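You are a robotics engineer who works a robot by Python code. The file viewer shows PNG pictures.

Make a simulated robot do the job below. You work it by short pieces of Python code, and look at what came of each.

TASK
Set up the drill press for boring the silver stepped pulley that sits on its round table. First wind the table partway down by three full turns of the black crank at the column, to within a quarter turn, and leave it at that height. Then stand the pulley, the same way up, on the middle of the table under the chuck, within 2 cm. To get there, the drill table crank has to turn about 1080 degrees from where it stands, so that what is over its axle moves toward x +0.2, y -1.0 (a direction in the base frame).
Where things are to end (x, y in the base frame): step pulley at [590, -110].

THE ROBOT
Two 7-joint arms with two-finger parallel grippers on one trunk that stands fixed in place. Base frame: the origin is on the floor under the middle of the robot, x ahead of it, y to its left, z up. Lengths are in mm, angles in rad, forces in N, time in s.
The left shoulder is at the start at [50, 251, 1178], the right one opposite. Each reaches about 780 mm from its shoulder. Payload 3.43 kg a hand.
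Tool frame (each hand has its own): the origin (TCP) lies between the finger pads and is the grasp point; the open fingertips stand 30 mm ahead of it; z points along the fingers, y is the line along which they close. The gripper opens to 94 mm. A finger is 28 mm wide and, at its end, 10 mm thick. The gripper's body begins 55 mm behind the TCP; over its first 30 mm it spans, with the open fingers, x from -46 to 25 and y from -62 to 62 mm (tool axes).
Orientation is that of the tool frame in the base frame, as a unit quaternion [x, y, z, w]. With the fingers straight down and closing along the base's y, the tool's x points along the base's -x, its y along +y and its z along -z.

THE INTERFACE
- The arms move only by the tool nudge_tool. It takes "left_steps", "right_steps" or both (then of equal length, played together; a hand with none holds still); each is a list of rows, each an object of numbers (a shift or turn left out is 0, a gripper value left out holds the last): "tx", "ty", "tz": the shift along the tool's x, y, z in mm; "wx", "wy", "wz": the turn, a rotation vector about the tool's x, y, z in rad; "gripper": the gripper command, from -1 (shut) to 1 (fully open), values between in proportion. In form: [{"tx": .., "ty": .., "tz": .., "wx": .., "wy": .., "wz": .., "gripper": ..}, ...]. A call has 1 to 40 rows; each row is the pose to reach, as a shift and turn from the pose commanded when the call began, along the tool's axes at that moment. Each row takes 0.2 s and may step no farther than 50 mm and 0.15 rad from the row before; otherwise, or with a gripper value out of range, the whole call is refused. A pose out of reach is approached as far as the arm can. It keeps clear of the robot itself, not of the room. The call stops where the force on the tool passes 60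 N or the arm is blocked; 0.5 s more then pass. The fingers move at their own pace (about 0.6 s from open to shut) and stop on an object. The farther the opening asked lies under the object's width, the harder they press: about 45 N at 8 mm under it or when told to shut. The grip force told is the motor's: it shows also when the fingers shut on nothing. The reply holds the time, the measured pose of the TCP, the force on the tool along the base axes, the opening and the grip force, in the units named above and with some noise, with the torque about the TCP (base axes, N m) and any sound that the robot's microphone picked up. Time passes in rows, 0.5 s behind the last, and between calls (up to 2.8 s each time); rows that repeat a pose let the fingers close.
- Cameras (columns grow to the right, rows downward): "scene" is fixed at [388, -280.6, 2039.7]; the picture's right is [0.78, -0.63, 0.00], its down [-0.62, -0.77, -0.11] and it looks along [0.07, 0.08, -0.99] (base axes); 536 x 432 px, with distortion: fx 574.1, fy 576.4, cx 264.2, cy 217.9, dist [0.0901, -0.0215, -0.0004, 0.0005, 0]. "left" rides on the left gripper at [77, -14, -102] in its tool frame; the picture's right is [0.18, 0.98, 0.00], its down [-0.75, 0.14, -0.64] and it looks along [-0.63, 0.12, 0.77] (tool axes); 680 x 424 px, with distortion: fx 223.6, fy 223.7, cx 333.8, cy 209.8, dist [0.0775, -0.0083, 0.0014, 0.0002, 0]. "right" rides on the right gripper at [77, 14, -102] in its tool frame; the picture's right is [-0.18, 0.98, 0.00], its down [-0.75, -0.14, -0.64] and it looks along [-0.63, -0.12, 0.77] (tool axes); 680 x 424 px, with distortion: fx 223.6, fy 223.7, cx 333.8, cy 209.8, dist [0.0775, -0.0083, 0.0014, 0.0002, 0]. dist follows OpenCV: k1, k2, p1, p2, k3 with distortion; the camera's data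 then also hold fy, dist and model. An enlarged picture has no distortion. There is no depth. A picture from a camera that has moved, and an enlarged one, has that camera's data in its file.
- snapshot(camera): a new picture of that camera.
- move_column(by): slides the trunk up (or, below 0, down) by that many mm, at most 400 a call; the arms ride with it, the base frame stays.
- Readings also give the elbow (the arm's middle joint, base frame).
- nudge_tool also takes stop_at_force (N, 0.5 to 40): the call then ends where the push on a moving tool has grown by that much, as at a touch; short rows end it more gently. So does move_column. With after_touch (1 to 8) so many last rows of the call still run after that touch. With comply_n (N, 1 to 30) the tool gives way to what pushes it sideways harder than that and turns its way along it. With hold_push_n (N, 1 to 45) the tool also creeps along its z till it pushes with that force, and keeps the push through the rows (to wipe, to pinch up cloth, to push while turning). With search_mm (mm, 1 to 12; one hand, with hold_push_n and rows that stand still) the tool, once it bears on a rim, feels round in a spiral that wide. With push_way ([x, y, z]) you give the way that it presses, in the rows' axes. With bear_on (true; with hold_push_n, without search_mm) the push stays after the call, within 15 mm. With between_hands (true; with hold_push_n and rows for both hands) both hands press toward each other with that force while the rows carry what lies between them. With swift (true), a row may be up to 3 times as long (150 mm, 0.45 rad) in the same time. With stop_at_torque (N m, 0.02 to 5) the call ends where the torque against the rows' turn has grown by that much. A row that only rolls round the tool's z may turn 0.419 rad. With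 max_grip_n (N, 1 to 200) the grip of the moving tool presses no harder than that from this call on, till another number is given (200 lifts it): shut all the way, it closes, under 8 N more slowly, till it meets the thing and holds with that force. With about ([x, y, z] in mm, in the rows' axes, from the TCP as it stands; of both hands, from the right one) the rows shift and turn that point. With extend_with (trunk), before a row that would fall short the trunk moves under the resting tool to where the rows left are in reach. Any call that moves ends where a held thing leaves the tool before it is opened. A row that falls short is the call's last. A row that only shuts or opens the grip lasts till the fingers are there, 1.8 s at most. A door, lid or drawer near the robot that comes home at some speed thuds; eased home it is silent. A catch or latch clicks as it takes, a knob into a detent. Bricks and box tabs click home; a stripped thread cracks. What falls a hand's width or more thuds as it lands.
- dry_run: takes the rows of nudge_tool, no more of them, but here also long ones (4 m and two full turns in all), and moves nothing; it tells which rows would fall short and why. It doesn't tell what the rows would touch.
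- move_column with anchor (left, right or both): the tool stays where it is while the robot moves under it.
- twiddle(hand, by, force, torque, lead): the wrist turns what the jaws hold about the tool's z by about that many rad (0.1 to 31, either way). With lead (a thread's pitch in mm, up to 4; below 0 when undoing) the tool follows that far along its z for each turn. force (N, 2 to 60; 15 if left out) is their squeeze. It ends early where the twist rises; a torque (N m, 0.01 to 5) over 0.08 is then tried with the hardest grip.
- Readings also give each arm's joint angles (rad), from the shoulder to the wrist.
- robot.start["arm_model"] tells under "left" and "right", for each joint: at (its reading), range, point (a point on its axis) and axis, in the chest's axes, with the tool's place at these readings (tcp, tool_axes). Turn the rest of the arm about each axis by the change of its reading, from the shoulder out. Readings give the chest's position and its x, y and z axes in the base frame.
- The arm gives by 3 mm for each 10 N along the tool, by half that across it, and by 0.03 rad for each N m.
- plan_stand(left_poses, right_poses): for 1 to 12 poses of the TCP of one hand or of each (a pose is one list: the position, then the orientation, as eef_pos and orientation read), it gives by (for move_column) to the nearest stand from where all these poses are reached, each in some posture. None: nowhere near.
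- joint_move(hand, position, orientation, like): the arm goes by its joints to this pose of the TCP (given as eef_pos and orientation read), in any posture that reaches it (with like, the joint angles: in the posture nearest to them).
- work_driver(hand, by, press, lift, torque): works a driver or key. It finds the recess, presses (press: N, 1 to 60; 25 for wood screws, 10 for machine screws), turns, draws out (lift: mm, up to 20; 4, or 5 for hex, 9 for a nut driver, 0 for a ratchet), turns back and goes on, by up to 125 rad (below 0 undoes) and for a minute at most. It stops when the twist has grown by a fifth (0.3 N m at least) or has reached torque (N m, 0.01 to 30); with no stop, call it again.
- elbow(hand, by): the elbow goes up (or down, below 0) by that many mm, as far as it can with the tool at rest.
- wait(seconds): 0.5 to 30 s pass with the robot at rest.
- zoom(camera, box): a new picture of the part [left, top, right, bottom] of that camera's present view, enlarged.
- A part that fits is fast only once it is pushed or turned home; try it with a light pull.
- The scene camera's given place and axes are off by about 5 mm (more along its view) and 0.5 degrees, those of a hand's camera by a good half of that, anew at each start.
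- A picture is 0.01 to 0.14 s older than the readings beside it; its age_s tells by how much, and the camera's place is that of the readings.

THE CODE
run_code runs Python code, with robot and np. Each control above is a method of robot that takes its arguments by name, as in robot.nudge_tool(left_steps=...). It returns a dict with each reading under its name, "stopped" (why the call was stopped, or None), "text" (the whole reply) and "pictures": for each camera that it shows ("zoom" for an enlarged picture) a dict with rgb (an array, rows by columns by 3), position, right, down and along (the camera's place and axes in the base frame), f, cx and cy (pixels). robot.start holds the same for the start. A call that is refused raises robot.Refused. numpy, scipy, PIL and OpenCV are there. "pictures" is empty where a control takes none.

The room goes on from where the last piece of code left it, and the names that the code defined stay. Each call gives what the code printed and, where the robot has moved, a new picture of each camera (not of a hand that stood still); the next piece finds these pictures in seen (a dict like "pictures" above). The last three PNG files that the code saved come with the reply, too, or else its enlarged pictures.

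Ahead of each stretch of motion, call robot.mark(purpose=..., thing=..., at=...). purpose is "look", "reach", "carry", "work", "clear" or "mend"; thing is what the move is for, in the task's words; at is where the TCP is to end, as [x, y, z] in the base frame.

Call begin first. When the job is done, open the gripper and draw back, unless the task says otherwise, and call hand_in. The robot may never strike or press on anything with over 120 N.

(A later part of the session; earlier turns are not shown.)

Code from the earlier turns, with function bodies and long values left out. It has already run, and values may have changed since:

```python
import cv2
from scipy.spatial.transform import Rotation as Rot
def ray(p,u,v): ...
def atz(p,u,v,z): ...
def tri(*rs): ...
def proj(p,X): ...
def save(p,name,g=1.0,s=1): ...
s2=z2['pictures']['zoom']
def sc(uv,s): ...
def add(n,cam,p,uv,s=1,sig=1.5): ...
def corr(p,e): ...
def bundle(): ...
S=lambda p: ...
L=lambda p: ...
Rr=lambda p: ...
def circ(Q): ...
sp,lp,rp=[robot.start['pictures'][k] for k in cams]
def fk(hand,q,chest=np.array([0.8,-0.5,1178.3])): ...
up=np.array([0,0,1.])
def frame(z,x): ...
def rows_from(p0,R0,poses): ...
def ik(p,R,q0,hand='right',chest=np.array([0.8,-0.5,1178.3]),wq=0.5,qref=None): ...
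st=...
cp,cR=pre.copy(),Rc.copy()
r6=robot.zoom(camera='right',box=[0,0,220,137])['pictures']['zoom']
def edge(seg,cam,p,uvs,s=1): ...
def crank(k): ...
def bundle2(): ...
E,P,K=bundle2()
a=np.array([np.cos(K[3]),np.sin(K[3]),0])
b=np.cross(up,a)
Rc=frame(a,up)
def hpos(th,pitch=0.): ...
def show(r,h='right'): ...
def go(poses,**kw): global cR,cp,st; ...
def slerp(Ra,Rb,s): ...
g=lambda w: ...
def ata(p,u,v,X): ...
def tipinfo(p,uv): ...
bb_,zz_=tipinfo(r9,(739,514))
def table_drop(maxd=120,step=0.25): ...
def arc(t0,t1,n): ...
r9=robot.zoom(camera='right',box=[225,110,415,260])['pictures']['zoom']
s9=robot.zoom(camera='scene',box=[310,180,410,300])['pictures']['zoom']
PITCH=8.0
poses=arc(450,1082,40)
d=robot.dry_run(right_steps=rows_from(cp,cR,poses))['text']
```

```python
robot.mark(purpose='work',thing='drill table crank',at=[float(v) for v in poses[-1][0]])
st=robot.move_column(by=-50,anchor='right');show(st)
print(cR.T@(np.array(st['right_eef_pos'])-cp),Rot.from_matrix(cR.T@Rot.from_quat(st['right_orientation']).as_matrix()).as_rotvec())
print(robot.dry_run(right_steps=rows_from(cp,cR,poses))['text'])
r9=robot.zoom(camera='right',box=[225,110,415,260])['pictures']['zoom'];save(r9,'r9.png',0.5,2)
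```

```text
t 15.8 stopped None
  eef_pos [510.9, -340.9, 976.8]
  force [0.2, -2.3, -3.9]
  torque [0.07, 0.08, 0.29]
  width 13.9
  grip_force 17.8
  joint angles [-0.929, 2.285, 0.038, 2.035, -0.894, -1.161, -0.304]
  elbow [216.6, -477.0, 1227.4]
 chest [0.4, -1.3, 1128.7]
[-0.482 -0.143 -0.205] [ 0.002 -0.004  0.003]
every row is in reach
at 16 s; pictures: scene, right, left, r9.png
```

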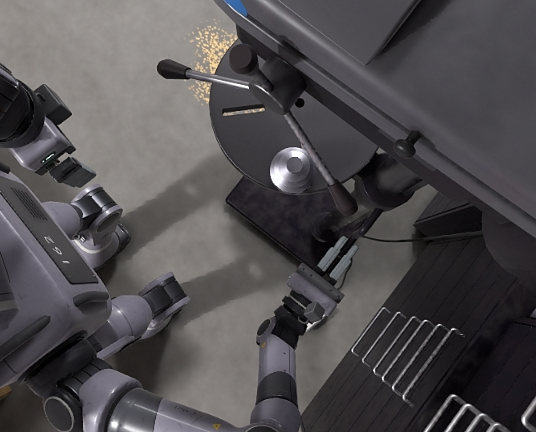

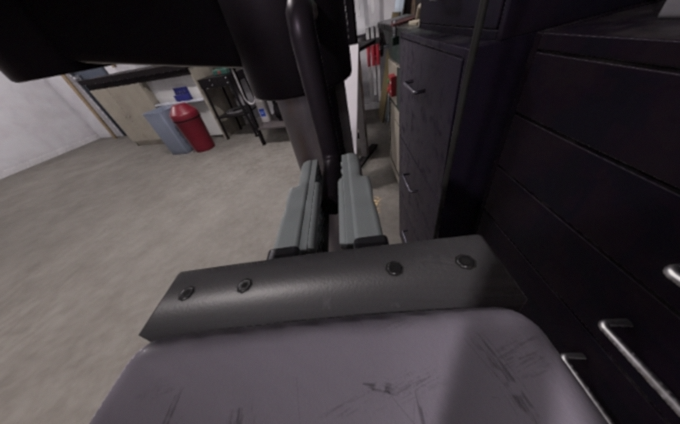

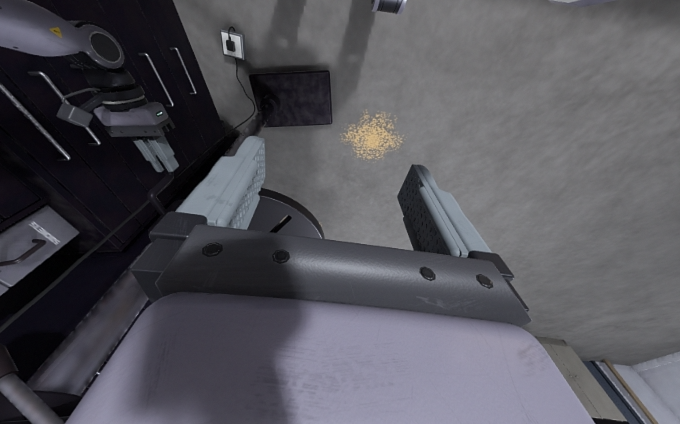

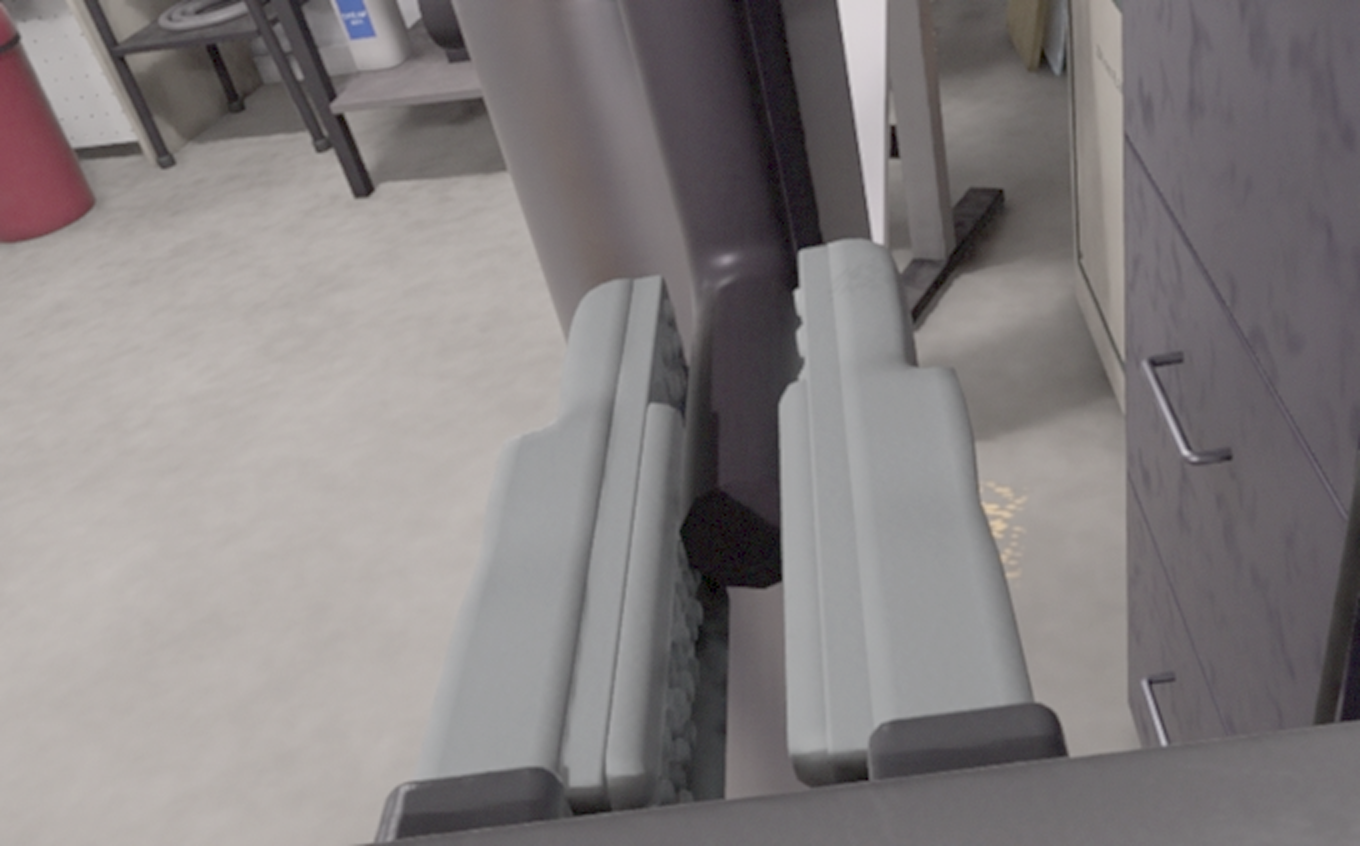

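```python
go(poses)
r9=robot.zoom(camera='right',box=[225,110,415,260])['pictures']['zoom'];save(r9,'r9.png',0.5,2)
p=table_drop(40)
s10=robot.zoom(camera='scene',box=[250,130,340,203])['pictures']['zoom'];save(s10,'s10.png',0.8,2)
```

```text
t 24.1 stopped None
  eef_pos [529.9, -417.2, 1047.5]
  force [0.0, -3.0, 4.4]
  torque [0.13, -0.17, 0.36]
  width 13.9
  grip_force 18.1
  joint angles [-0.644, 1.681, 0.295, 1.906, -1.192, -0.41, -0.382]
  elbow [89.5, -546.1, 1146.0]
 chest [-0.6, 0.5, 1127.2]
 > right joints allow a turn about the tool's z of: [3.491, -3.142]
 err tool [ 6.737 -1.676  1.126] [0.005 0.019 0.001] F tool [ 4.4    2.923 -0.676]
[('hole', 24.25, 0.997), ('slot', 23.5, 0.97), ('pulley', 22.75, 0.68)]
at 24 s; pictures: scene, right, r9.png, s10.png
```

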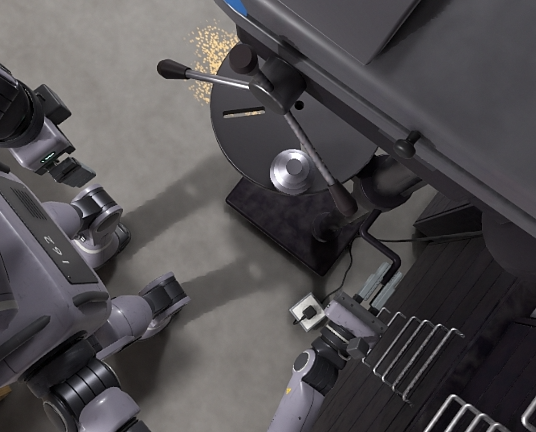

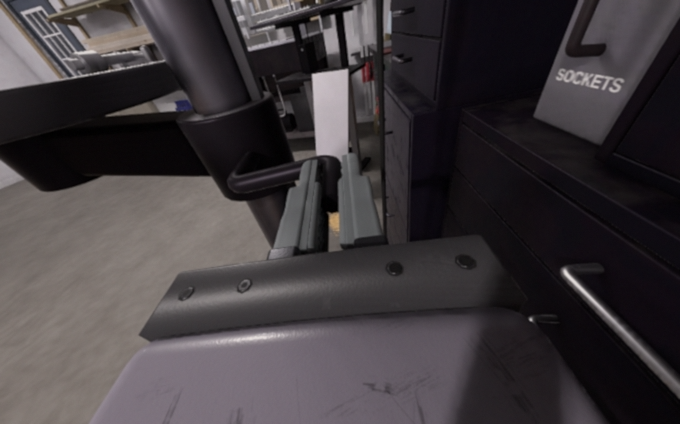

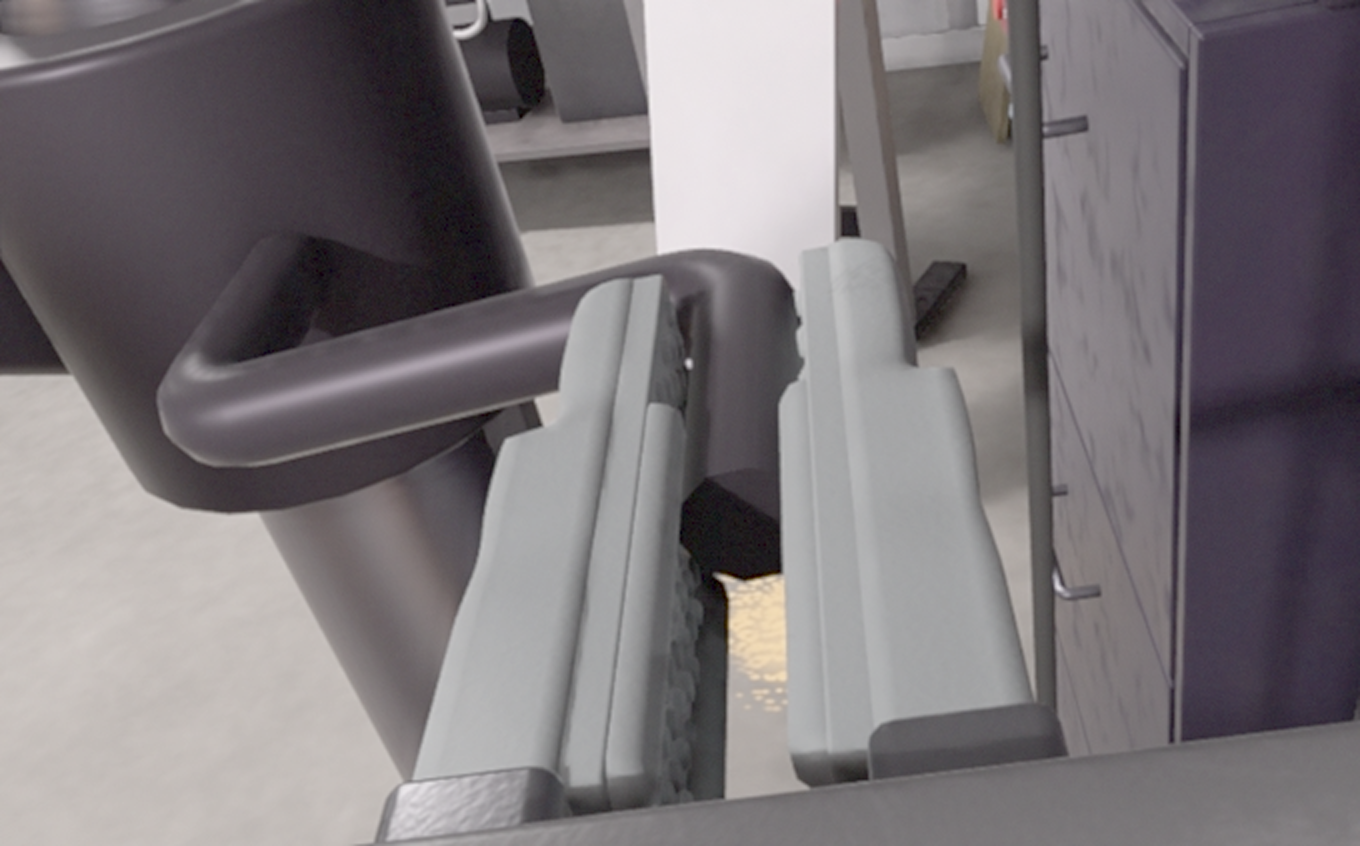

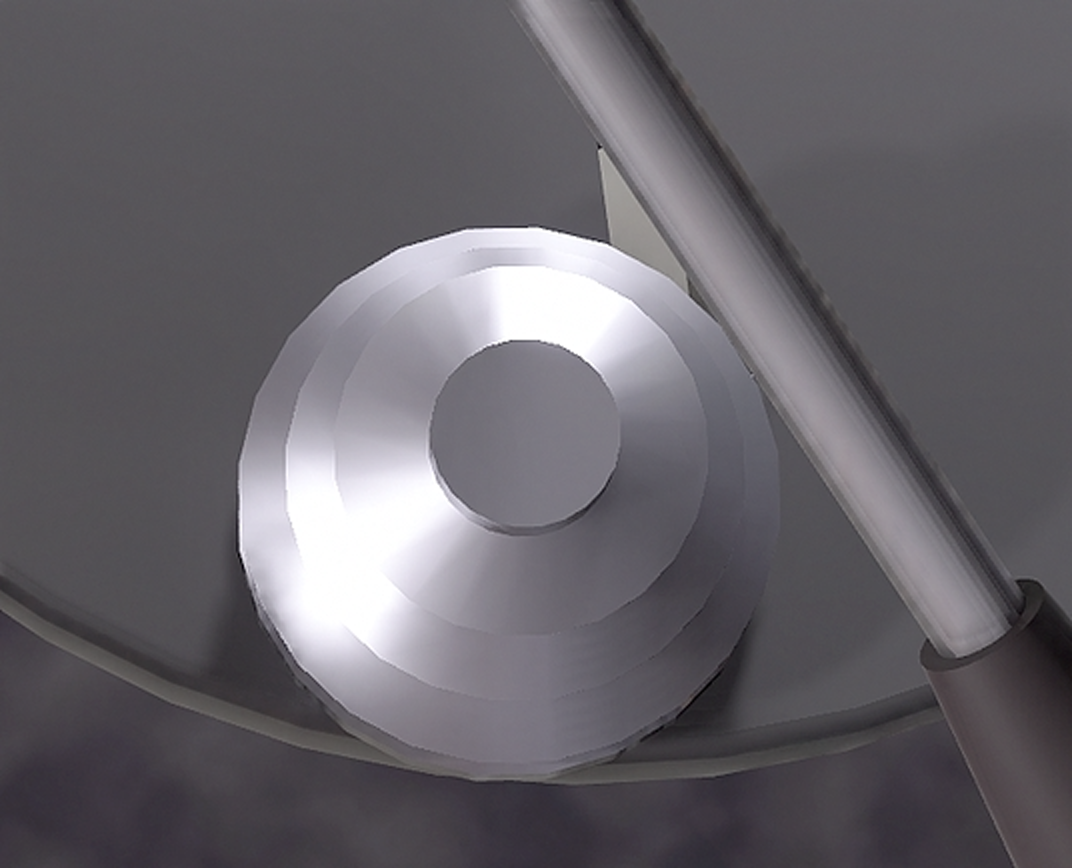

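```python
bb_,zz_=tipinfo(r9,(740,524));print('angle',1080-np.degrees(np.arcsin((zz_+24-0.5)/80)))
ps=S(s10)
for nm,(u,v,r),z in (('hub',(525,434,95.5),1195),('top',(522,450,186),1177),('mid',(516,473,228),1155),('low',(509,495,270),1134)):
    c=atz(ps,*sc((u,v),2),z);e=atz(ps,*sc((u+r,v),2),z);print(nm,c,np.linalg.norm(e-c))
pc=atz(ps,*sc((516,473),2),1155)
for nm,uv in (('top',(143,90)),('groove',(115,162)),('mid',(320,235)),('groove',(292,303)),('low',(400,340)),('foot',(430,385))):
    o,d=ray(Rr(r6),*sc(uv,2));t=((pc-o)[:2]@d[:2])/(d[:2]@d[:2]);X=o+t*d;print(nm,X[2]-24,np.linalg.norm((X-pc)[:2]))
print('cam z',Rr(r6)['position'])
tc=atz(S(s2),323,109,1145);print('centre',tc)
for uv in ((700,325),(1000,260),(200,440),(300,670),(800,522)):
    o,d=ray(Rr(r6),*sc(uv,2));A=d[:2]@d[:2];B=(o-tc)[:2]@d[:2];Cc=((o-tc)[:2]**2).sum()-145**2;t=(-B-np.sqrt(B*B-A*Cc))/A;print(o+t*d)
print('knob1',tri(ray(S(sp),692/2,410/2),ray(L(lp),65/2,608/2)))
print('knob2',tri(ray(S(sp),332/2,137/2),ray(Rr(rp),1235/2,660/2)))
l10=robot.zoom(camera='left',box=[0,20,240,260])['pictures']['zoom'];save(l10,'l10.png',0.6,2)
```

```text
tip [ 524.315 -417.817 1050.215] in tool [ 2.818 -0.688 -5.526] b -79.21923838821726 z -16.991117401386646
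angle 1075.3331977911453
hub [ 513.09  -185.788 1195.   ] 11.855497019391423
top [ 514.245 -185.091 1177.   ] 23.5785871162574
mid [ 515.045 -184.479 1155.   ] 29.634092267021433
low [ 515.558 -183.879 1134.   ] 35.91910671540174
top 1156.9194559934979 29.145358121304287
groove 1151.0014371107034 21.818673249695593
mid 1140.9590268504435 35.069048325190266
groove 1134.9587342698262 27.536780356195827
low 1129.0258995589252 35.11501611166943
foot 1123.7191099790857 34.70837925234602
cam z [ 359.117 -467.158 1142.356]
centre [ 594.162 -104.442 1145.   ]
[ 553.781 -243.705 1147.104]
[ 607.169 -248.857 1147.076]
[ 505.276 -219.003 1146.94 ]
[ 498.851 -213.716 1123.171]
[ 550.632 -242.754 1123.011]
knob1 (array([ 506.209, -279.876, 1356.435]), [1.8214933779426457, 1.821493377942669])
knob2 (array([ 443.741,  -11.307, 1346.412]), [0.41287085179639005, 0.41287085179648025])
at 24 s; pictures: l10.png
```

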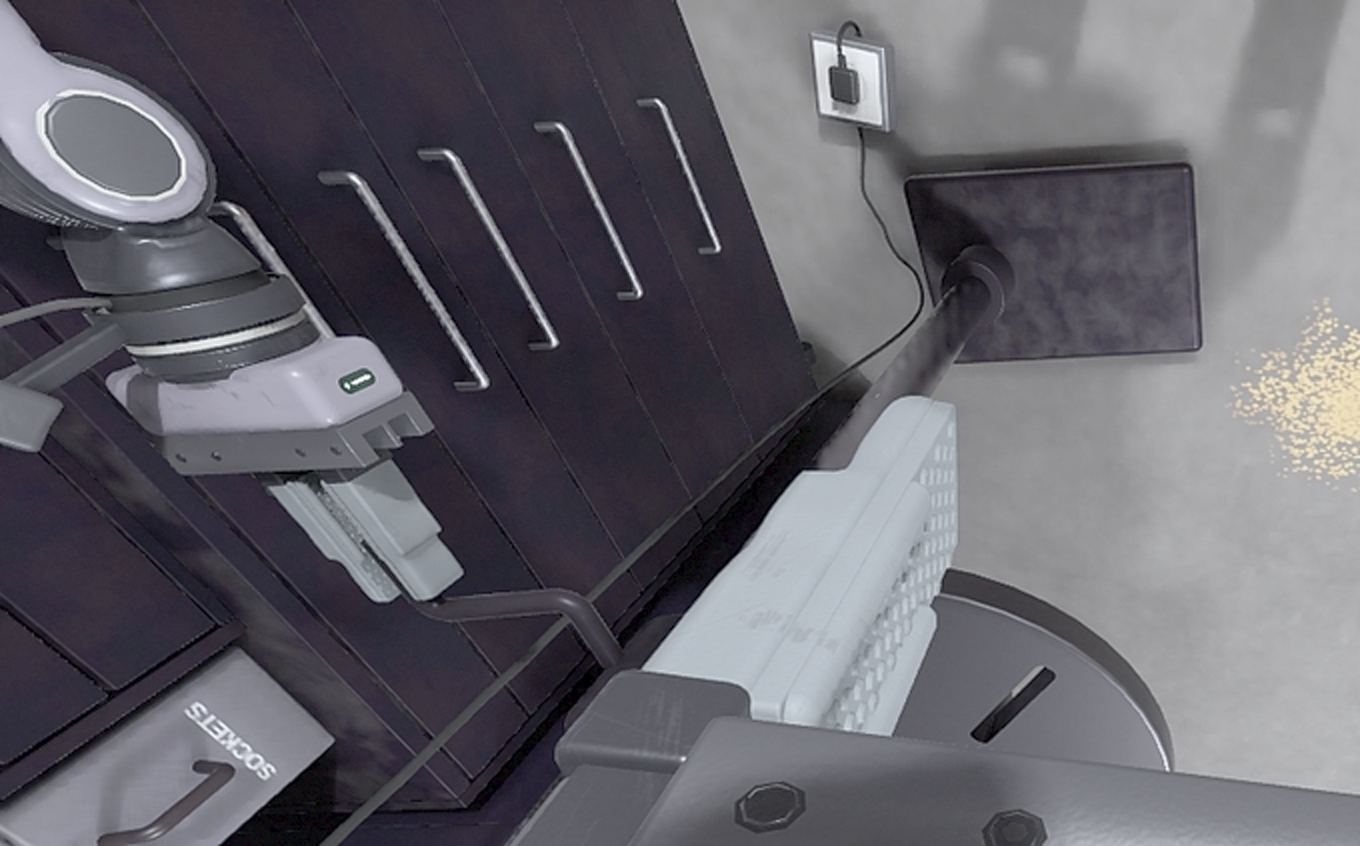

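```python
from scipy.interpolate import CubicSpline,PchipInterpolator
def yp(yaw,pit):
    y,p=np.radians([yaw,pit]);return frame([np.cos(y)*np.cos(p),np.sin(y)*np.cos(p),-np.sin(p)],up)
def path(W,n):
    W=np.array(W,float);s=np.r_[0,np.cumsum(np.linalg.norm(np.diff(W[:,:3],axis=0),axis=1))];f=PchipInterpolator(s,W)
    w=np.ones(n);w[0]=w[-1]=0.45;w[1]=w[-2]=0.85
    return [(v[:3],yp(v[3],v[4])) for v in f(s[-1]*np.cumsum(w)/w.sum())]
y0=np.degrees(K[3]);PUL=np.array([514.7,-184.7,0]);ZT=1123.
dr=np.array([np.cos(np.radians(40)),np.sin(np.radians(40)),0])
G=PUL-16.5*dr+up*(ZT+29)
W2=np.array([435,-335,1160.])
pA_=path([[*cp,y0,0],[*(cp-45*a+3*up),y0,0],[*(cp-75*a+40*up+18*b),y0+3,0],[*W2,27,0]],8)
pB_=path([[*W2,27,0],[*(PUL-100*dr+up*1172),40,23],[*(PUL-60*dr+up*1160),40,25],[*G,40,25]],8)
pC_=[(G+np.array([78,79,10.]),yp(40,25))]
print(robot.dry_run(right_steps=rows_from(cp,cR,pA_+pB_+pC_))['text'])
for p_,R_ in pA_+pB_: print(p_,[round(np.linalg.norm((p_+R_@np.array([0,y,30])-PUL)[:2]),1) for y in(-47,47)])
d=robot.dry_run(right_steps=rows_from(cp,cR,pA_+pB_+pC_))['text'];assert d.startswith('every')
robot.mark(purpose='clear',thing='drill table crank',at=[float(v) for v in W2])
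go([(cp,cR,g(36))]+[(p_,R_,1.0) for p_,R_ in pA_])
r11=robot.zoom(camera='right',box=[100,0,380,175])['pictures']['zoom'];save(r11,'r11.png',0.7,2)
p=table_drop(40)
```

```text
right hand would fall short: row 17 (row 17: joint 2, 5 at its end (1 is at the shoulder); short by 38.0 mm and 0.017 rad; another posture of the arm reaches the last pose; with extend_with the robot looks for a place from which the rows are in reach)
[ 513.515 -424.416 1041.114] [np.float64(188.0), np.float64(281.4)]
[ 487.959 -429.161 1043.38 ] [np.float64(192.1), np.float64(283.8)]
[ 462.954 -424.908 1061.627] [np.float64(190.4), np.float64(278.6)]
[ 449.479 -414.924 1087.914] [np.float64(183.5), np.float64(267.6)]
[ 442.452 -398.579 1110.33 ] [np.float64(170.3), np.float64(249.9)]
[ 437.514 -375.001 1132.292] [np.float64(151.2), np.float64(224.6)]
[ 435.315 -349.937 1150.528] [np.float64(131.6), np.float64(197.5)]
[ 435. -335. 1160.] [np.float64(120.5), np.float64(181.3)]
[ 435.05  -320.76  1164.251] [np.float64(111.4), np.float64(164.7)]
[ 435.437 -296.074 1169.301] [np.float64(99.2), np.float64(136.4)]
[ 436.427 -270.717 1171.654] [np.float64(91.0), np.float64(108.5)]
[ 438.061 -249.319 1172.   ] [np.float64(86.4), np.float64(86.6)]
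[ 454.43  -232.714 1165.298] [np.float64(69.8), np.float64(67.1)]
[ 476.323 -216.902 1157.81 ] [np.float64(52.3), np.float64(52.3)]
[ 493.091 -202.832 1153.689] [np.float64(47.0), np.float64(47.0)]
[ 502.06  -195.306 1152.   ] [np.float64(48.2), np.float64(48.2)]
Traceback (most recent call last):
  File "code22", line 18, in <module>
    d=robot.dry_run(right_steps=rows_from(cp,cR,pA_+pB_+pC_))['text'];assert d.startswith('every')
                                                                             ~~~~~~~~~~~~^^^^^^^^^
AssertionError
at 24 s; pictures: scene
```

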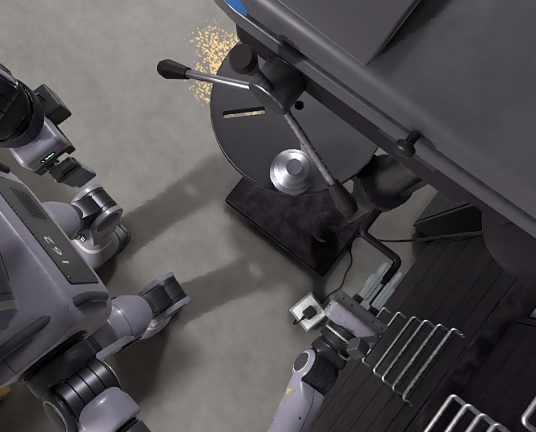

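```python
TC=np.array([592.5,-106.5,0]);chest=np.array(st['chest position'])
def plan(yaw,yw2,yend,pit2=0,W2=np.array([435,-335,1160.])):
    D=lambda y:np.array([np.cos(np.radians(y)),np.sin(np.radians(y)),0]);dr=D(yaw)
    G=PUL-16.5*dr+up*(ZT+29);F=TC-16.5*D(yend)+up*(ZT+29)
    A=path([[*cp,y0,0],[*(cp-45*a+3*up),y0,0],[*(cp-75*a+40*up+18*b),y0+(yw2-y0)*.2,0],[*W2,yw2,pit2]],8)
    B=path([[*W2,yw2,pit2],[*(PUL-95*dr+up*1172),yaw,23],[*(PUL-60*dr+up*1160),yaw,25],[*G,yaw,25]],9)
    Cc=path([[*G,yaw,25],[*(G+12*up),yaw,25],[*(F+12*up),yend,25],[*F,yend,25]],7)
    return A,B,Cc
for yaw,yw2,yend in ((40,27,40),(30,22,30),(25,20,20),(20,15,15),(13,13,13),(30,30,20)):
    A,B,Cc=plan(yaw,yw2,yend)
    print(yaw,yw2,yend,robot.dry_run(right_steps=rows_from(cp,cR,A+B+Cc))['text'])
    q=np.array(st['right_joint angles'])
    for i,(p_,R_) in enumerate(A+B+Cc):
        q,e=ik(p_,R_,q,chest=chest)
        if i in(3,7,12,16,23):print('   ',i,q,round(e,1),fk('right',q,chest)[2][3])
```

```text
40 27 40 right hand would fall short: row 21, 22, 23, 24 (row 21: joint 2, 5 at its end (1 is at the shoulder); short by 6.0 mm and 0.0 rad; another posture of the arm reaches the last pose; with extend_with the robot looks for a place from which the rows are in reach)
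    3 [-1.152  1.268  1.091  2.161 -0.038 -0.029 -1.677] 0.1 [ -12.385 -540.023 1089.534]
    7 [-1.095  1.354  1.287  2.294  1.353 -0.209 -2.883] 0.0 [  11.816 -545.435 1101.479]
    12 [-1.143  1.735  1.574  2.184  1.705 -0.724 -2.957] 0.0 [ 111.707 -540.965 1155.611]
    16 [-1.152  1.989  1.451  2.034  1.537 -0.625 -2.81 ] 0.0 [ 177.281 -514.615 1181.461]
    23 [-1.152  2.368  1.355  1.718  1.467 -0.52  -2.688] 0.0 [ 258.171 -444.601 1215.402]
30 22 30 every row is in reach
    3 [-1.152  1.268  1.09   2.176 -0.081 -0.065 -1.635] 0.1 [ -12.508 -539.985 1089.445]
    7 [-1.089  1.358  1.282  2.349  0.829 -0.284 -2.361] 0.0 [  12.936 -545.589 1101.634]
    12 [-0.993  1.757  1.462  2.325  1.361 -0.799 -2.496] 0.0 [ 113.058 -539.46  1166.043]
    16 [-1.099  2.023  1.412  2.121  1.202 -0.728 -2.378] 0.0 [ 182.574 -509.679 1191.573]
    23 [-1.152  2.401  1.379  1.792  1.113 -0.672 -2.258] 0.0 [ 263.725 -437.017 1218.387]
25 20 20 every row is in reach
    3 [-1.152  1.268  1.089  2.182 -0.091 -0.08  -1.626] 0.0 [ -12.505 -539.984 1089.43 ]
    7 [-1.095  1.363  1.287  2.37   0.692 -0.327 -2.223] 0.0 [  14.068 -545.811 1102.627]
    12 [-0.98   1.793  1.467  2.379  1.219 -0.884 -2.292] 0.0 [ 121.262 -536.531 1172.815]
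    16 [-1.092  2.052  1.415  2.154  1.082 -0.816 -2.209] 0.0 [ 188.765 -505.264 1195.939]
    23 [-1.152  2.462  1.396  1.83   0.93  -0.871 -1.988] 0.0 [ 273.61  -422.417 1223.17 ]
20 15 15 every row is in reach
    3 [-1.152  1.268  1.086  2.196 -0.108 -0.116 -1.61 ] 0.0 [ -12.374 -540.014 1089.443]
    7 [-1.103  1.383  1.293  2.419  0.472 -0.455 -2.   ] 0.0 [  19.136 -546.615 1105.729]
    12 [-0.963  1.848  1.464  2.423  1.106 -0.987 -2.109] 0.0 [ 133.259 -531.43  1182.91 ]
    16 [-1.079  2.09   1.408  2.179  0.993 -0.912 -2.065] 0.0 [ 196.246 -499.221 1202.201]
    23 [-1.152  2.501  1.403  1.835  0.879 -0.975 -1.89 ] 0.0 [ 279.584 -412.652 1225.972]
13 13 13 every row is in reach
    3 [-1.152  1.269  1.085  2.201 -0.113 -0.131 -1.605] 0.0 [ -12.273 -540.038 1089.468]
    7 [-1.105  1.394  1.293  2.437  0.414 -0.512 -1.941] 0.0 [  22.096 -547.01  1107.263]
    12 [-0.936  1.956  1.452  2.464  0.997 -1.154 -1.884] 0.0 [ 155.599 -519.046 1202.433]
    16 [-1.055  2.156  1.39   2.2    0.911 -1.053 -1.894] 0.0 [ 208.441 -487.871 1213.282]
    23 [-1.141  2.52   1.391  1.835  0.867 -1.01  -1.848] 0.0 [ 281.262 -407.96  1229.568]
30 30 20 every row is in reach
    3 [-0.855  1.204  0.879  2.152 -1.662  0.123 -0.113] 0.0 [ -11.985 -533.934 1056.802]
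    7 [-0.761  1.321  1.002  2.258 -1.462  0.289 -0.103] 0.0 [  17.836 -543.205 1078.335]
    12 [-0.674  1.775  1.117  2.324 -1.769  0.734  0.665] 0.0 [ 104.864 -538.456 1182.56 ]
    16 [-0.834  2.063  1.101  2.121 -1.93   0.606  0.838] 0.0 [ 171.281 -504.567 1225.423]
    23 [-0.987  2.499  1.186  1.83  -2.185  0.757  1.266] 0.0 [ 261.674 -414.069 1258.423]
at 24 s; pictures: scene
```

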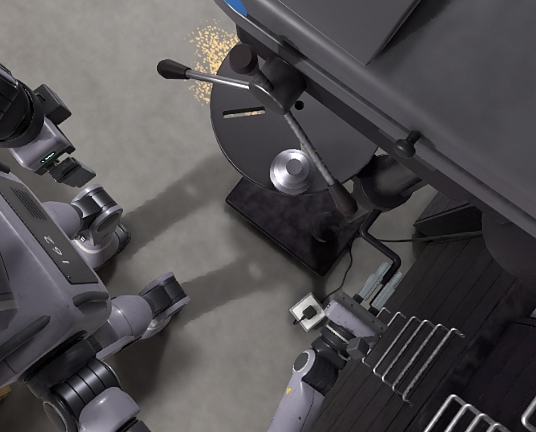

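```python
A,B,Cc=plan(25,18,25)
d=robot.dry_run(right_steps=rows_from(cp,cR,A+B+Cc))['text'];print(d);assert d.startswith('every')
robot.mark(purpose='clear',thing='drill table crank',at=[float(v) for v in A[-1][0]])
go([(cp,cR,g(36))]+[(p_,R_,1.0) for p_,R_ in A])
r11=robot.zoom(camera='right',box=[40,0,320,175])['pictures']['zoom'];save(r11,'r11.png',0.7,2)
p=table_drop(40)
```

```text
every row is in reach
t 28.0 stopped None
  eef_pos [434.6, -335.5, 1160.2]
  force [0.1, 0.7, 0.5]
  torque [-0.01, -0.01, 0.02]
  width 94.2
  grip_force 0.0
  joint angles [-0.937, 1.358, 1.155, 2.391, 0.67, -0.4, -2.213]
  elbow [18.7, -546.1, 1090.7]
 chest [-0.1, -0.2, 1125.6]
 > right joints allow a turn about the tool's z of: [6.283, -0.873]
 err tool [ 0.2    0.352 -0.535] [-0.    -0.004 -0.001] F tool [ 0.5   -0.635  0.311]
[('hole', 24.25, 0.997), ('slot', 23.5, 0.97), ('pulley', 22.75, 0.68)]
at 28 s; pictures: scene, right, r11.png
```

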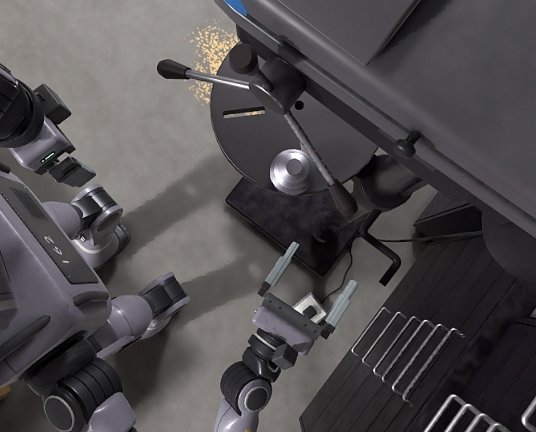

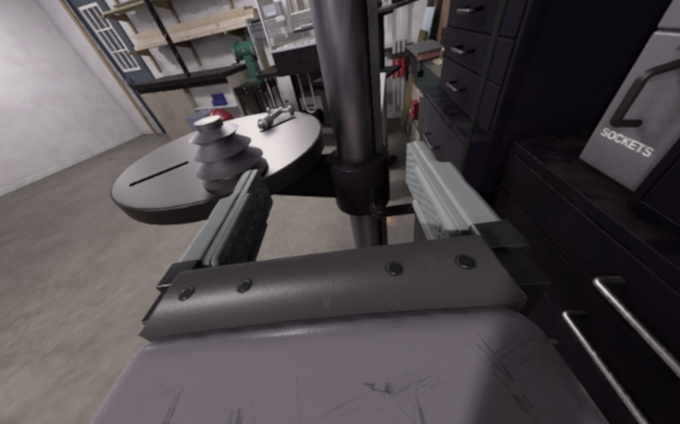

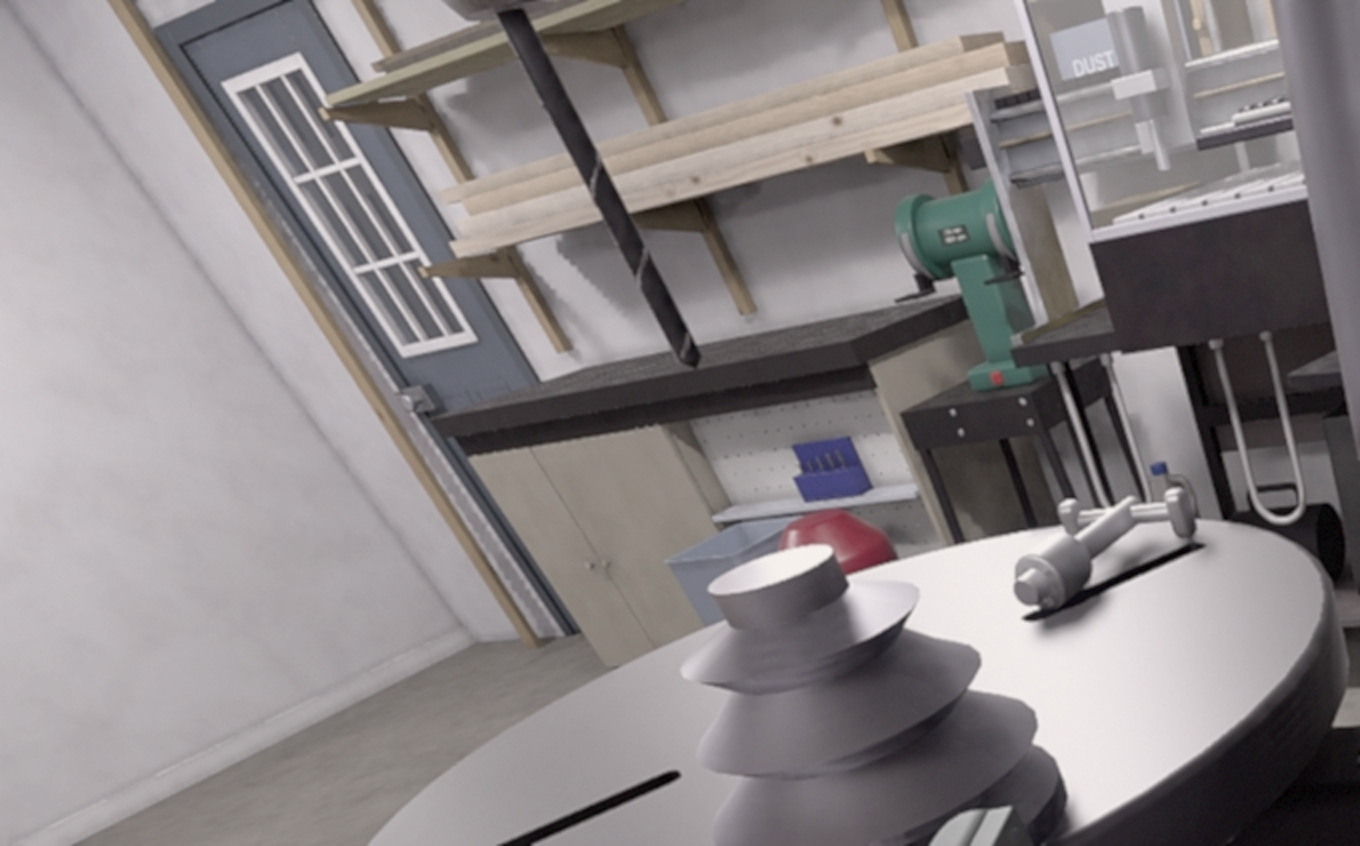

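```python
pr=Rr(r11)
def onaxis(p,uv,c):
    o,d=ray(p,*sc(uv,2));t=((c-o)[:2]@d[:2])/(d[:2]@d[:2]);X=o+t*d;return X,np.linalg.norm((X-c)[:2])
tc=atz(S(s2),323,109,1147);print('centre',tc)
print('bit',onaxis(pr,(695,366),tc),'chuck',onaxis(pr,(512,12),tc))
print('hub top',tri(ray(pr,*sc((770,571),2)),ray(S(s10),*sc((525,434),2))))
def dn(r): return (r[0]-24*up,r[1])
print('key head',tri(ray(pr,*sc((1026,589),2)),dn(ray(Rr(r6),*sc((648,290),2)))))
print('key bar',tri(ray(pr,*sc((1182,513),2)),dn(ray(Rr(r6),*sc((985,235),2)))))
for uv in ((1026,589),(1055,570),(1070,515),(1182,513),(1130,505)): print(atz(pr,*sc(uv,2),1132))
print('slot in',tri(ray(pr,*sc((680,773),2)),dn(ray(S(s2),228,120))))
r12=robot.zoom(camera='right',box=[160,95,330,201])['pictures']['zoom'];save(r12,'r12.png',0.7,2)
```

```text
centre [ 593.692 -104.84  1147.   ]
bit (array([ 593.275, -104.462, 1211.825]), np.float64(0.5622147673212802)) chuck (array([ 593.3  , -104.484, 1280.136]), np.float64(0.5294578198989909))
hub top (array([ 514.267, -184.396, 1185.184]), [0.4186886850372084, 0.4186886850372289])
key head (array([ 641.303, -137.203, 1132.583]), [0.6929608033721263, 0.6929608033724171])
key bar (array([ 710.005, -158.736, 1130.356]), [0.8380508925427772, 0.8380508925428806])
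[ 644.416 -135.432 1132.   ]
[ 659.711 -137.149 1132.   ]
[ 717.715 -108.12  1132.   ]
[ 706.401 -161.71  1132.   ]
[ 722.196 -131.839 1132.   ]
slot in (array([ 546.607,  -75.348, 1122.988]), [0.3373095335265721, 0.3373095335263306])
at 28 s; pictures: r12.png
```

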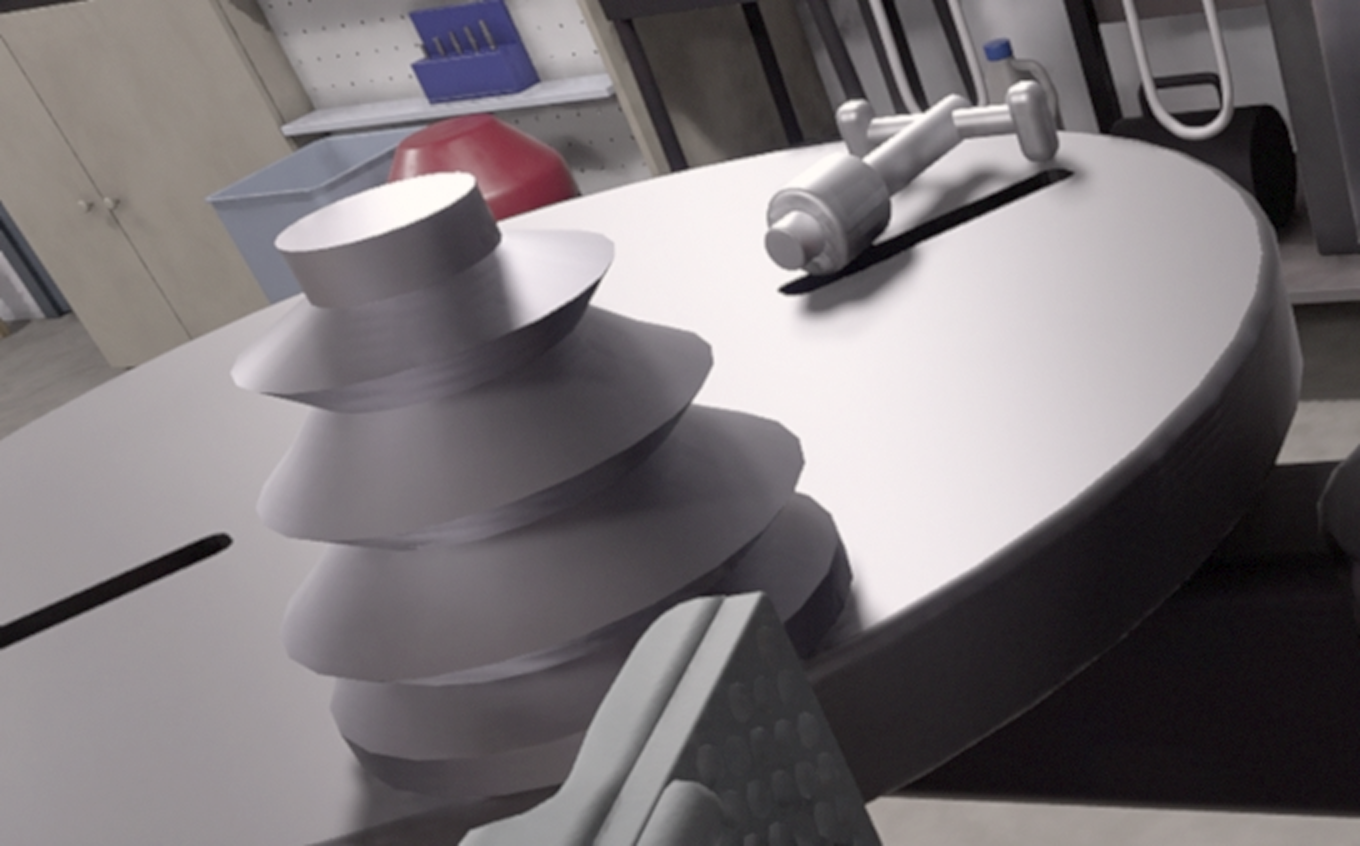

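```python
for p_,R_ in B: print(p_,[round(np.linalg.norm((p_+R_@np.array([0,y,30])-PUL)[:2]),1) for y in(-47,47)],(p_+R_@np.array([-14,0,30]))[2].round(1),(p_+R_@np.array([-46,0,-55]))[2].round(1))
d=robot.dry_run(right_steps=rows_from(cp,cR,B+Cc))['text'];print(d);assert d.startswith('every')
Rs=[cR]+[x[1] for x in B];stp=[Rot.from_matrix(Rs[i].T@Rs[i+1]).magnitude() for i in range(len(B))];print(np.round(stp,3))
robot.mark(purpose='reach',thing='step pulley',at=[float(v) for v in B[-1][0]])
go(B)
r13=robot.zoom(camera='right',box=[180,70,500,270])['pictures']['zoom'];save(r13,'r13.png',0.7,2)
s13=robot.zoom(camera='scene',box=[220,115,360,230])['pictures']['zoom'];save(s13,'s13.png',0.8,2)
```

```text
[ 433.226 -319.148 1163.326] [np.float64(105.6), np.float64(173.1)] 1147.5 1120.8
[ 430.831 -291.975 1167.817] [np.float64(90.4), np.float64(145.7)] 1149.0 1131.6
[ 429.29  -264.734 1170.707] [np.float64(81.4), np.float64(118.9)] 1149.2 1141.0
[ 428.698 -242.72  1171.817] [np.float64(79.9), np.float64(98.0)] 1148.4 1147.3
[ 428.601 -226.059 1172.   ] [np.float64(81.9), np.float64(83.2)] 1147.5 1150.9
[ 445.475 -215.238 1165.095] [np.float64(68.6), np.float64(66.4)] 1139.9 1146.2
[ 470.287 -205.41  1157.443] [np.float64(51.8), np.float64(51.8)] 1132.1 1139.0
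[ 489.446 -196.476 1153.452] [np.float64(47.0), np.float64(47.0)] 1128.1 1135.0
[ 499.746 -191.673 1152.   ] [np.float64(48.2), np.float64(48.2)] 1126.6 1133.6
every row is in reach
[0.065 0.111 0.108 0.081 0.052 0.031 0.007 0.    0.   ]
t 30.2 stopped None
  eef_pos [502.0, -191.2, 1151.8]
  force [-0.5, 0.0, -0.6]
  torque [0.01, 0.0, -0.02]
  width 94.2
  grip_force 0.0
  joint angles [-0.838, 2.094, 1.119, 2.154, 1.08, -0.7, -2.117]
  elbow [180.7, -498.3, 1231.1]
 chest [-0.1, 0.1, 1127.3]
 > right joints allow a turn about the tool's z of: [5.236, -1.92]
 err tool [0.767 0.524 2.117] [-0.     0.004 -0.002] F tool [-0.735 -0.211 -0.157]
at 30 s; pictures: scene, right, r13.png, s13.png
```

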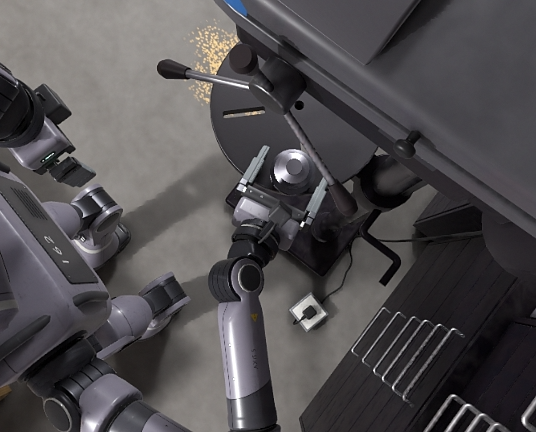

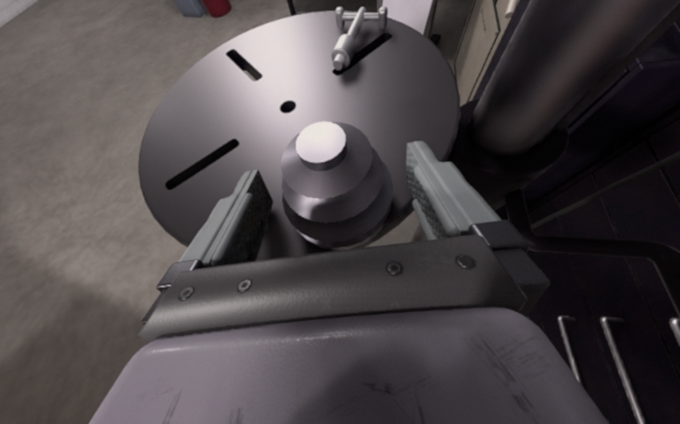

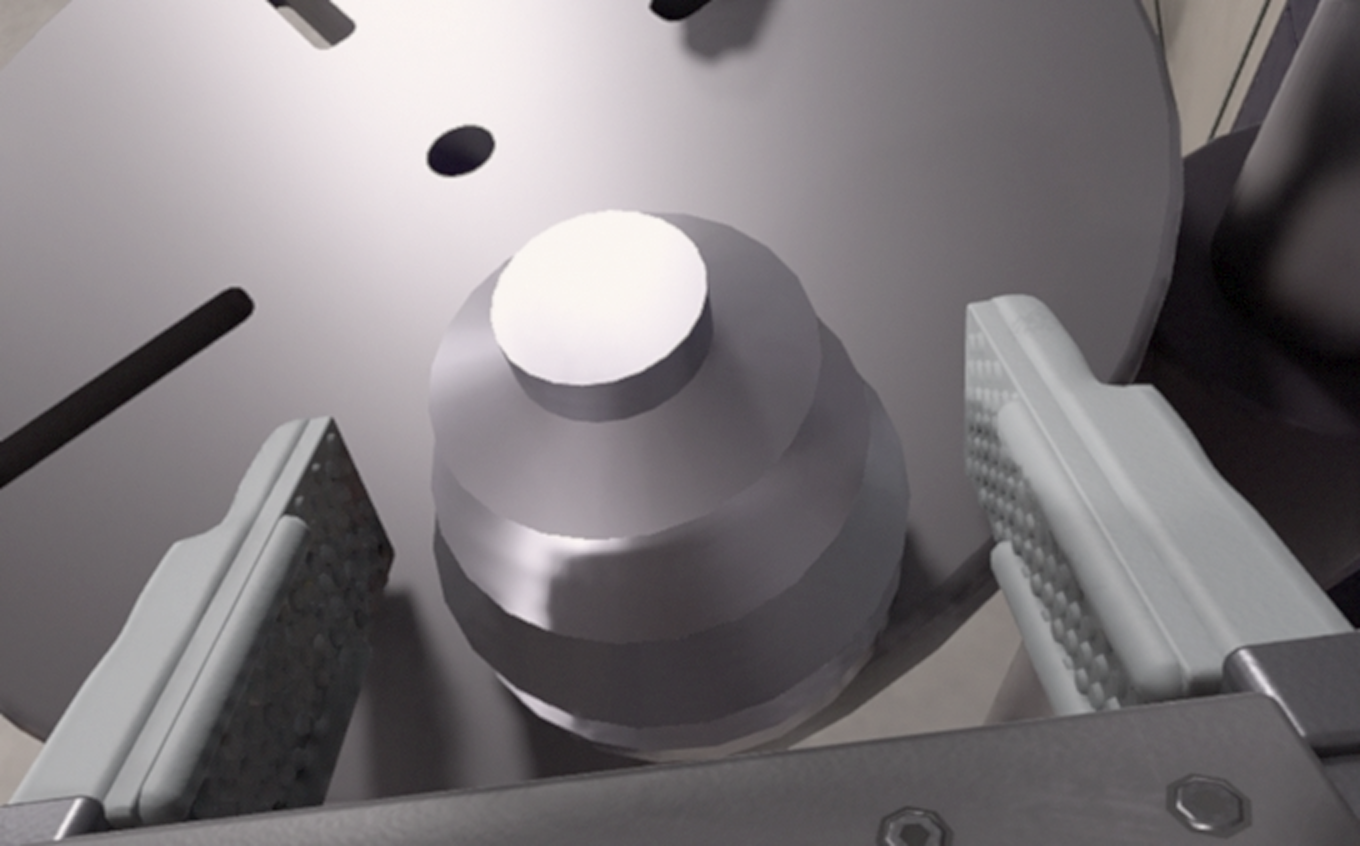

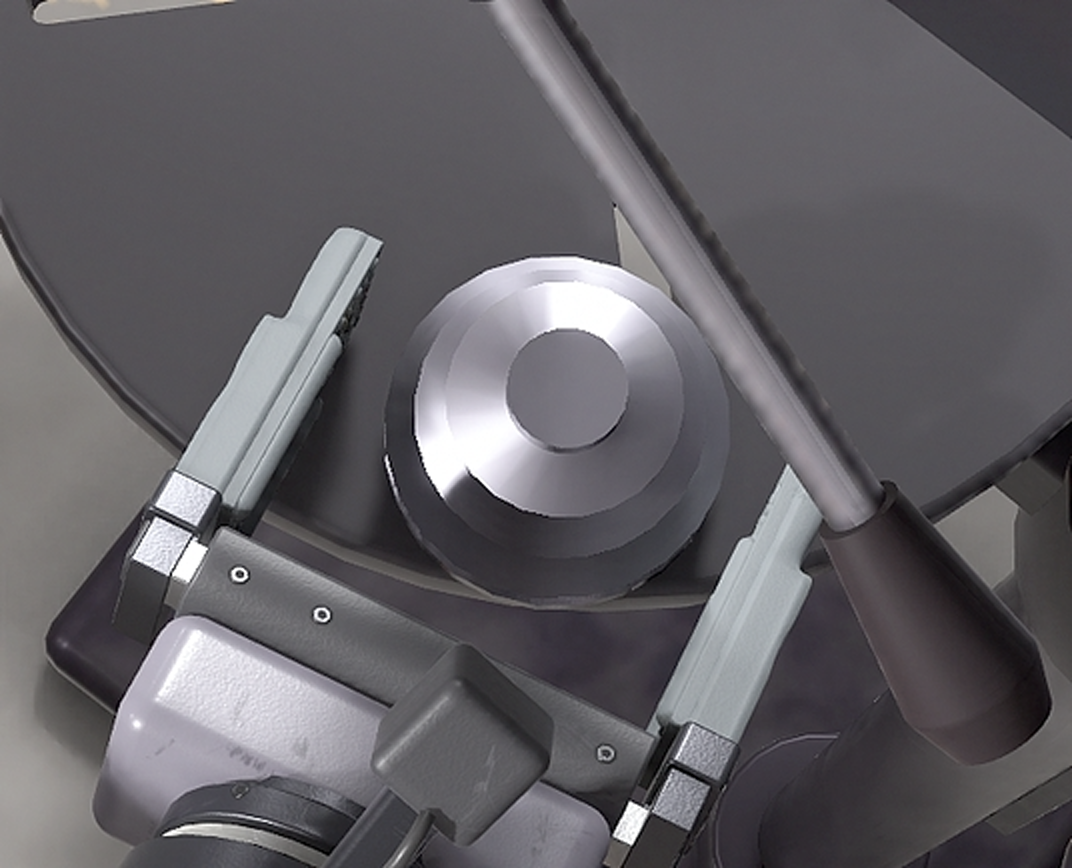

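```python
hole=atz(Rr(r13),*sc((461,150),2),ZT);hub=atz(Rr(r13),*sc((600,293),2),1185);print(hole,hub)
go([(cp,cR,-1)],max_grip_n=40)
assert 62<st['right_width']<74
r14=robot.zoom(camera='right',box=[180,70,500,270])['pictures']['zoom'];save(r14,'r14.png',0.7,1)
G=cp.copy();sh=np.array([593.0,-105.3,0])-np.array([514.5,-184.6,0]);F=G+sh
poses=[(G+sh*s+up*h,cR) for s,h in ((0,5),(0.03,10.5),(0.16,12),(0.38,12),(0.62,12),(0.84,11.5),(0.96,10),(1,7),(1,3.5),(1,1.2),(1,0))]
d=robot.dry_run(right_steps=rows_from(cp,cR,poses))['text'];print(d);assert d.startswith('every')
robot.mark(purpose='carry',thing='step pulley',at=[float(v) for v in F])
go(poses)
r15=robot.zoom(camera='right',box=[180,70,500,270])['pictures']['zoom'];save(r15,'r15.png',0.7,2)
s15=robot.zoom(camera='scene',box=[190,60,370,220])['pictures']['zoom'];save(s15,'s15.png',0.8,2)
```

```text
[ 593.665 -103.469 1123.   ] [ 514.664 -183.98  1185.   ]
t 31.4 stopped None
  eef_pos [501.6, -191.3, 1151.8]
  force [0.8, -0.8, -0.8]
  torque [-0.05, 0.01, 0.04]
  width 70.8
  grip_force 39.5
  joint angles [-0.838, 2.094, 1.119, 2.155, 1.079, -0.702, -2.115]
  elbow [179.0, -498.0, 1229.2]
 chest [0.0, -0.0, 1127.3]
 > right joints allow a turn about the tool's z of: [5.236, -1.92]
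 err tool [0.596 0.445 1.75 ] [-0.     0.004 -0.002] F tool [-0.562  1.063  0.689]
every row is in reach
t 33.8 stopped None
  eef_pos [579.7, -112.1, 1152.6]
  force [-0.4, 0.0, -3.4]
  torque [-0.03, 0.06, -0.06]
  width 70.8
  grip_force 39.2
  joint angles [-0.972, 2.475, 1.155, 1.813, 1.025, -0.642, -1.986]
  elbow [257.8, -421.1, 1258.0]
 chest [0.1, -0.0, 1127.8]
 > right joints allow a turn about the tool's z of: [5.061, -1.222]
 err tool [1.15  0.367 1.045] [-0.002 -0.002 -0.002] F tool [-3.235 -0.169  1.108]
at 34 s; pictures: scene, right, r14.png, r15.png, s15.png
```

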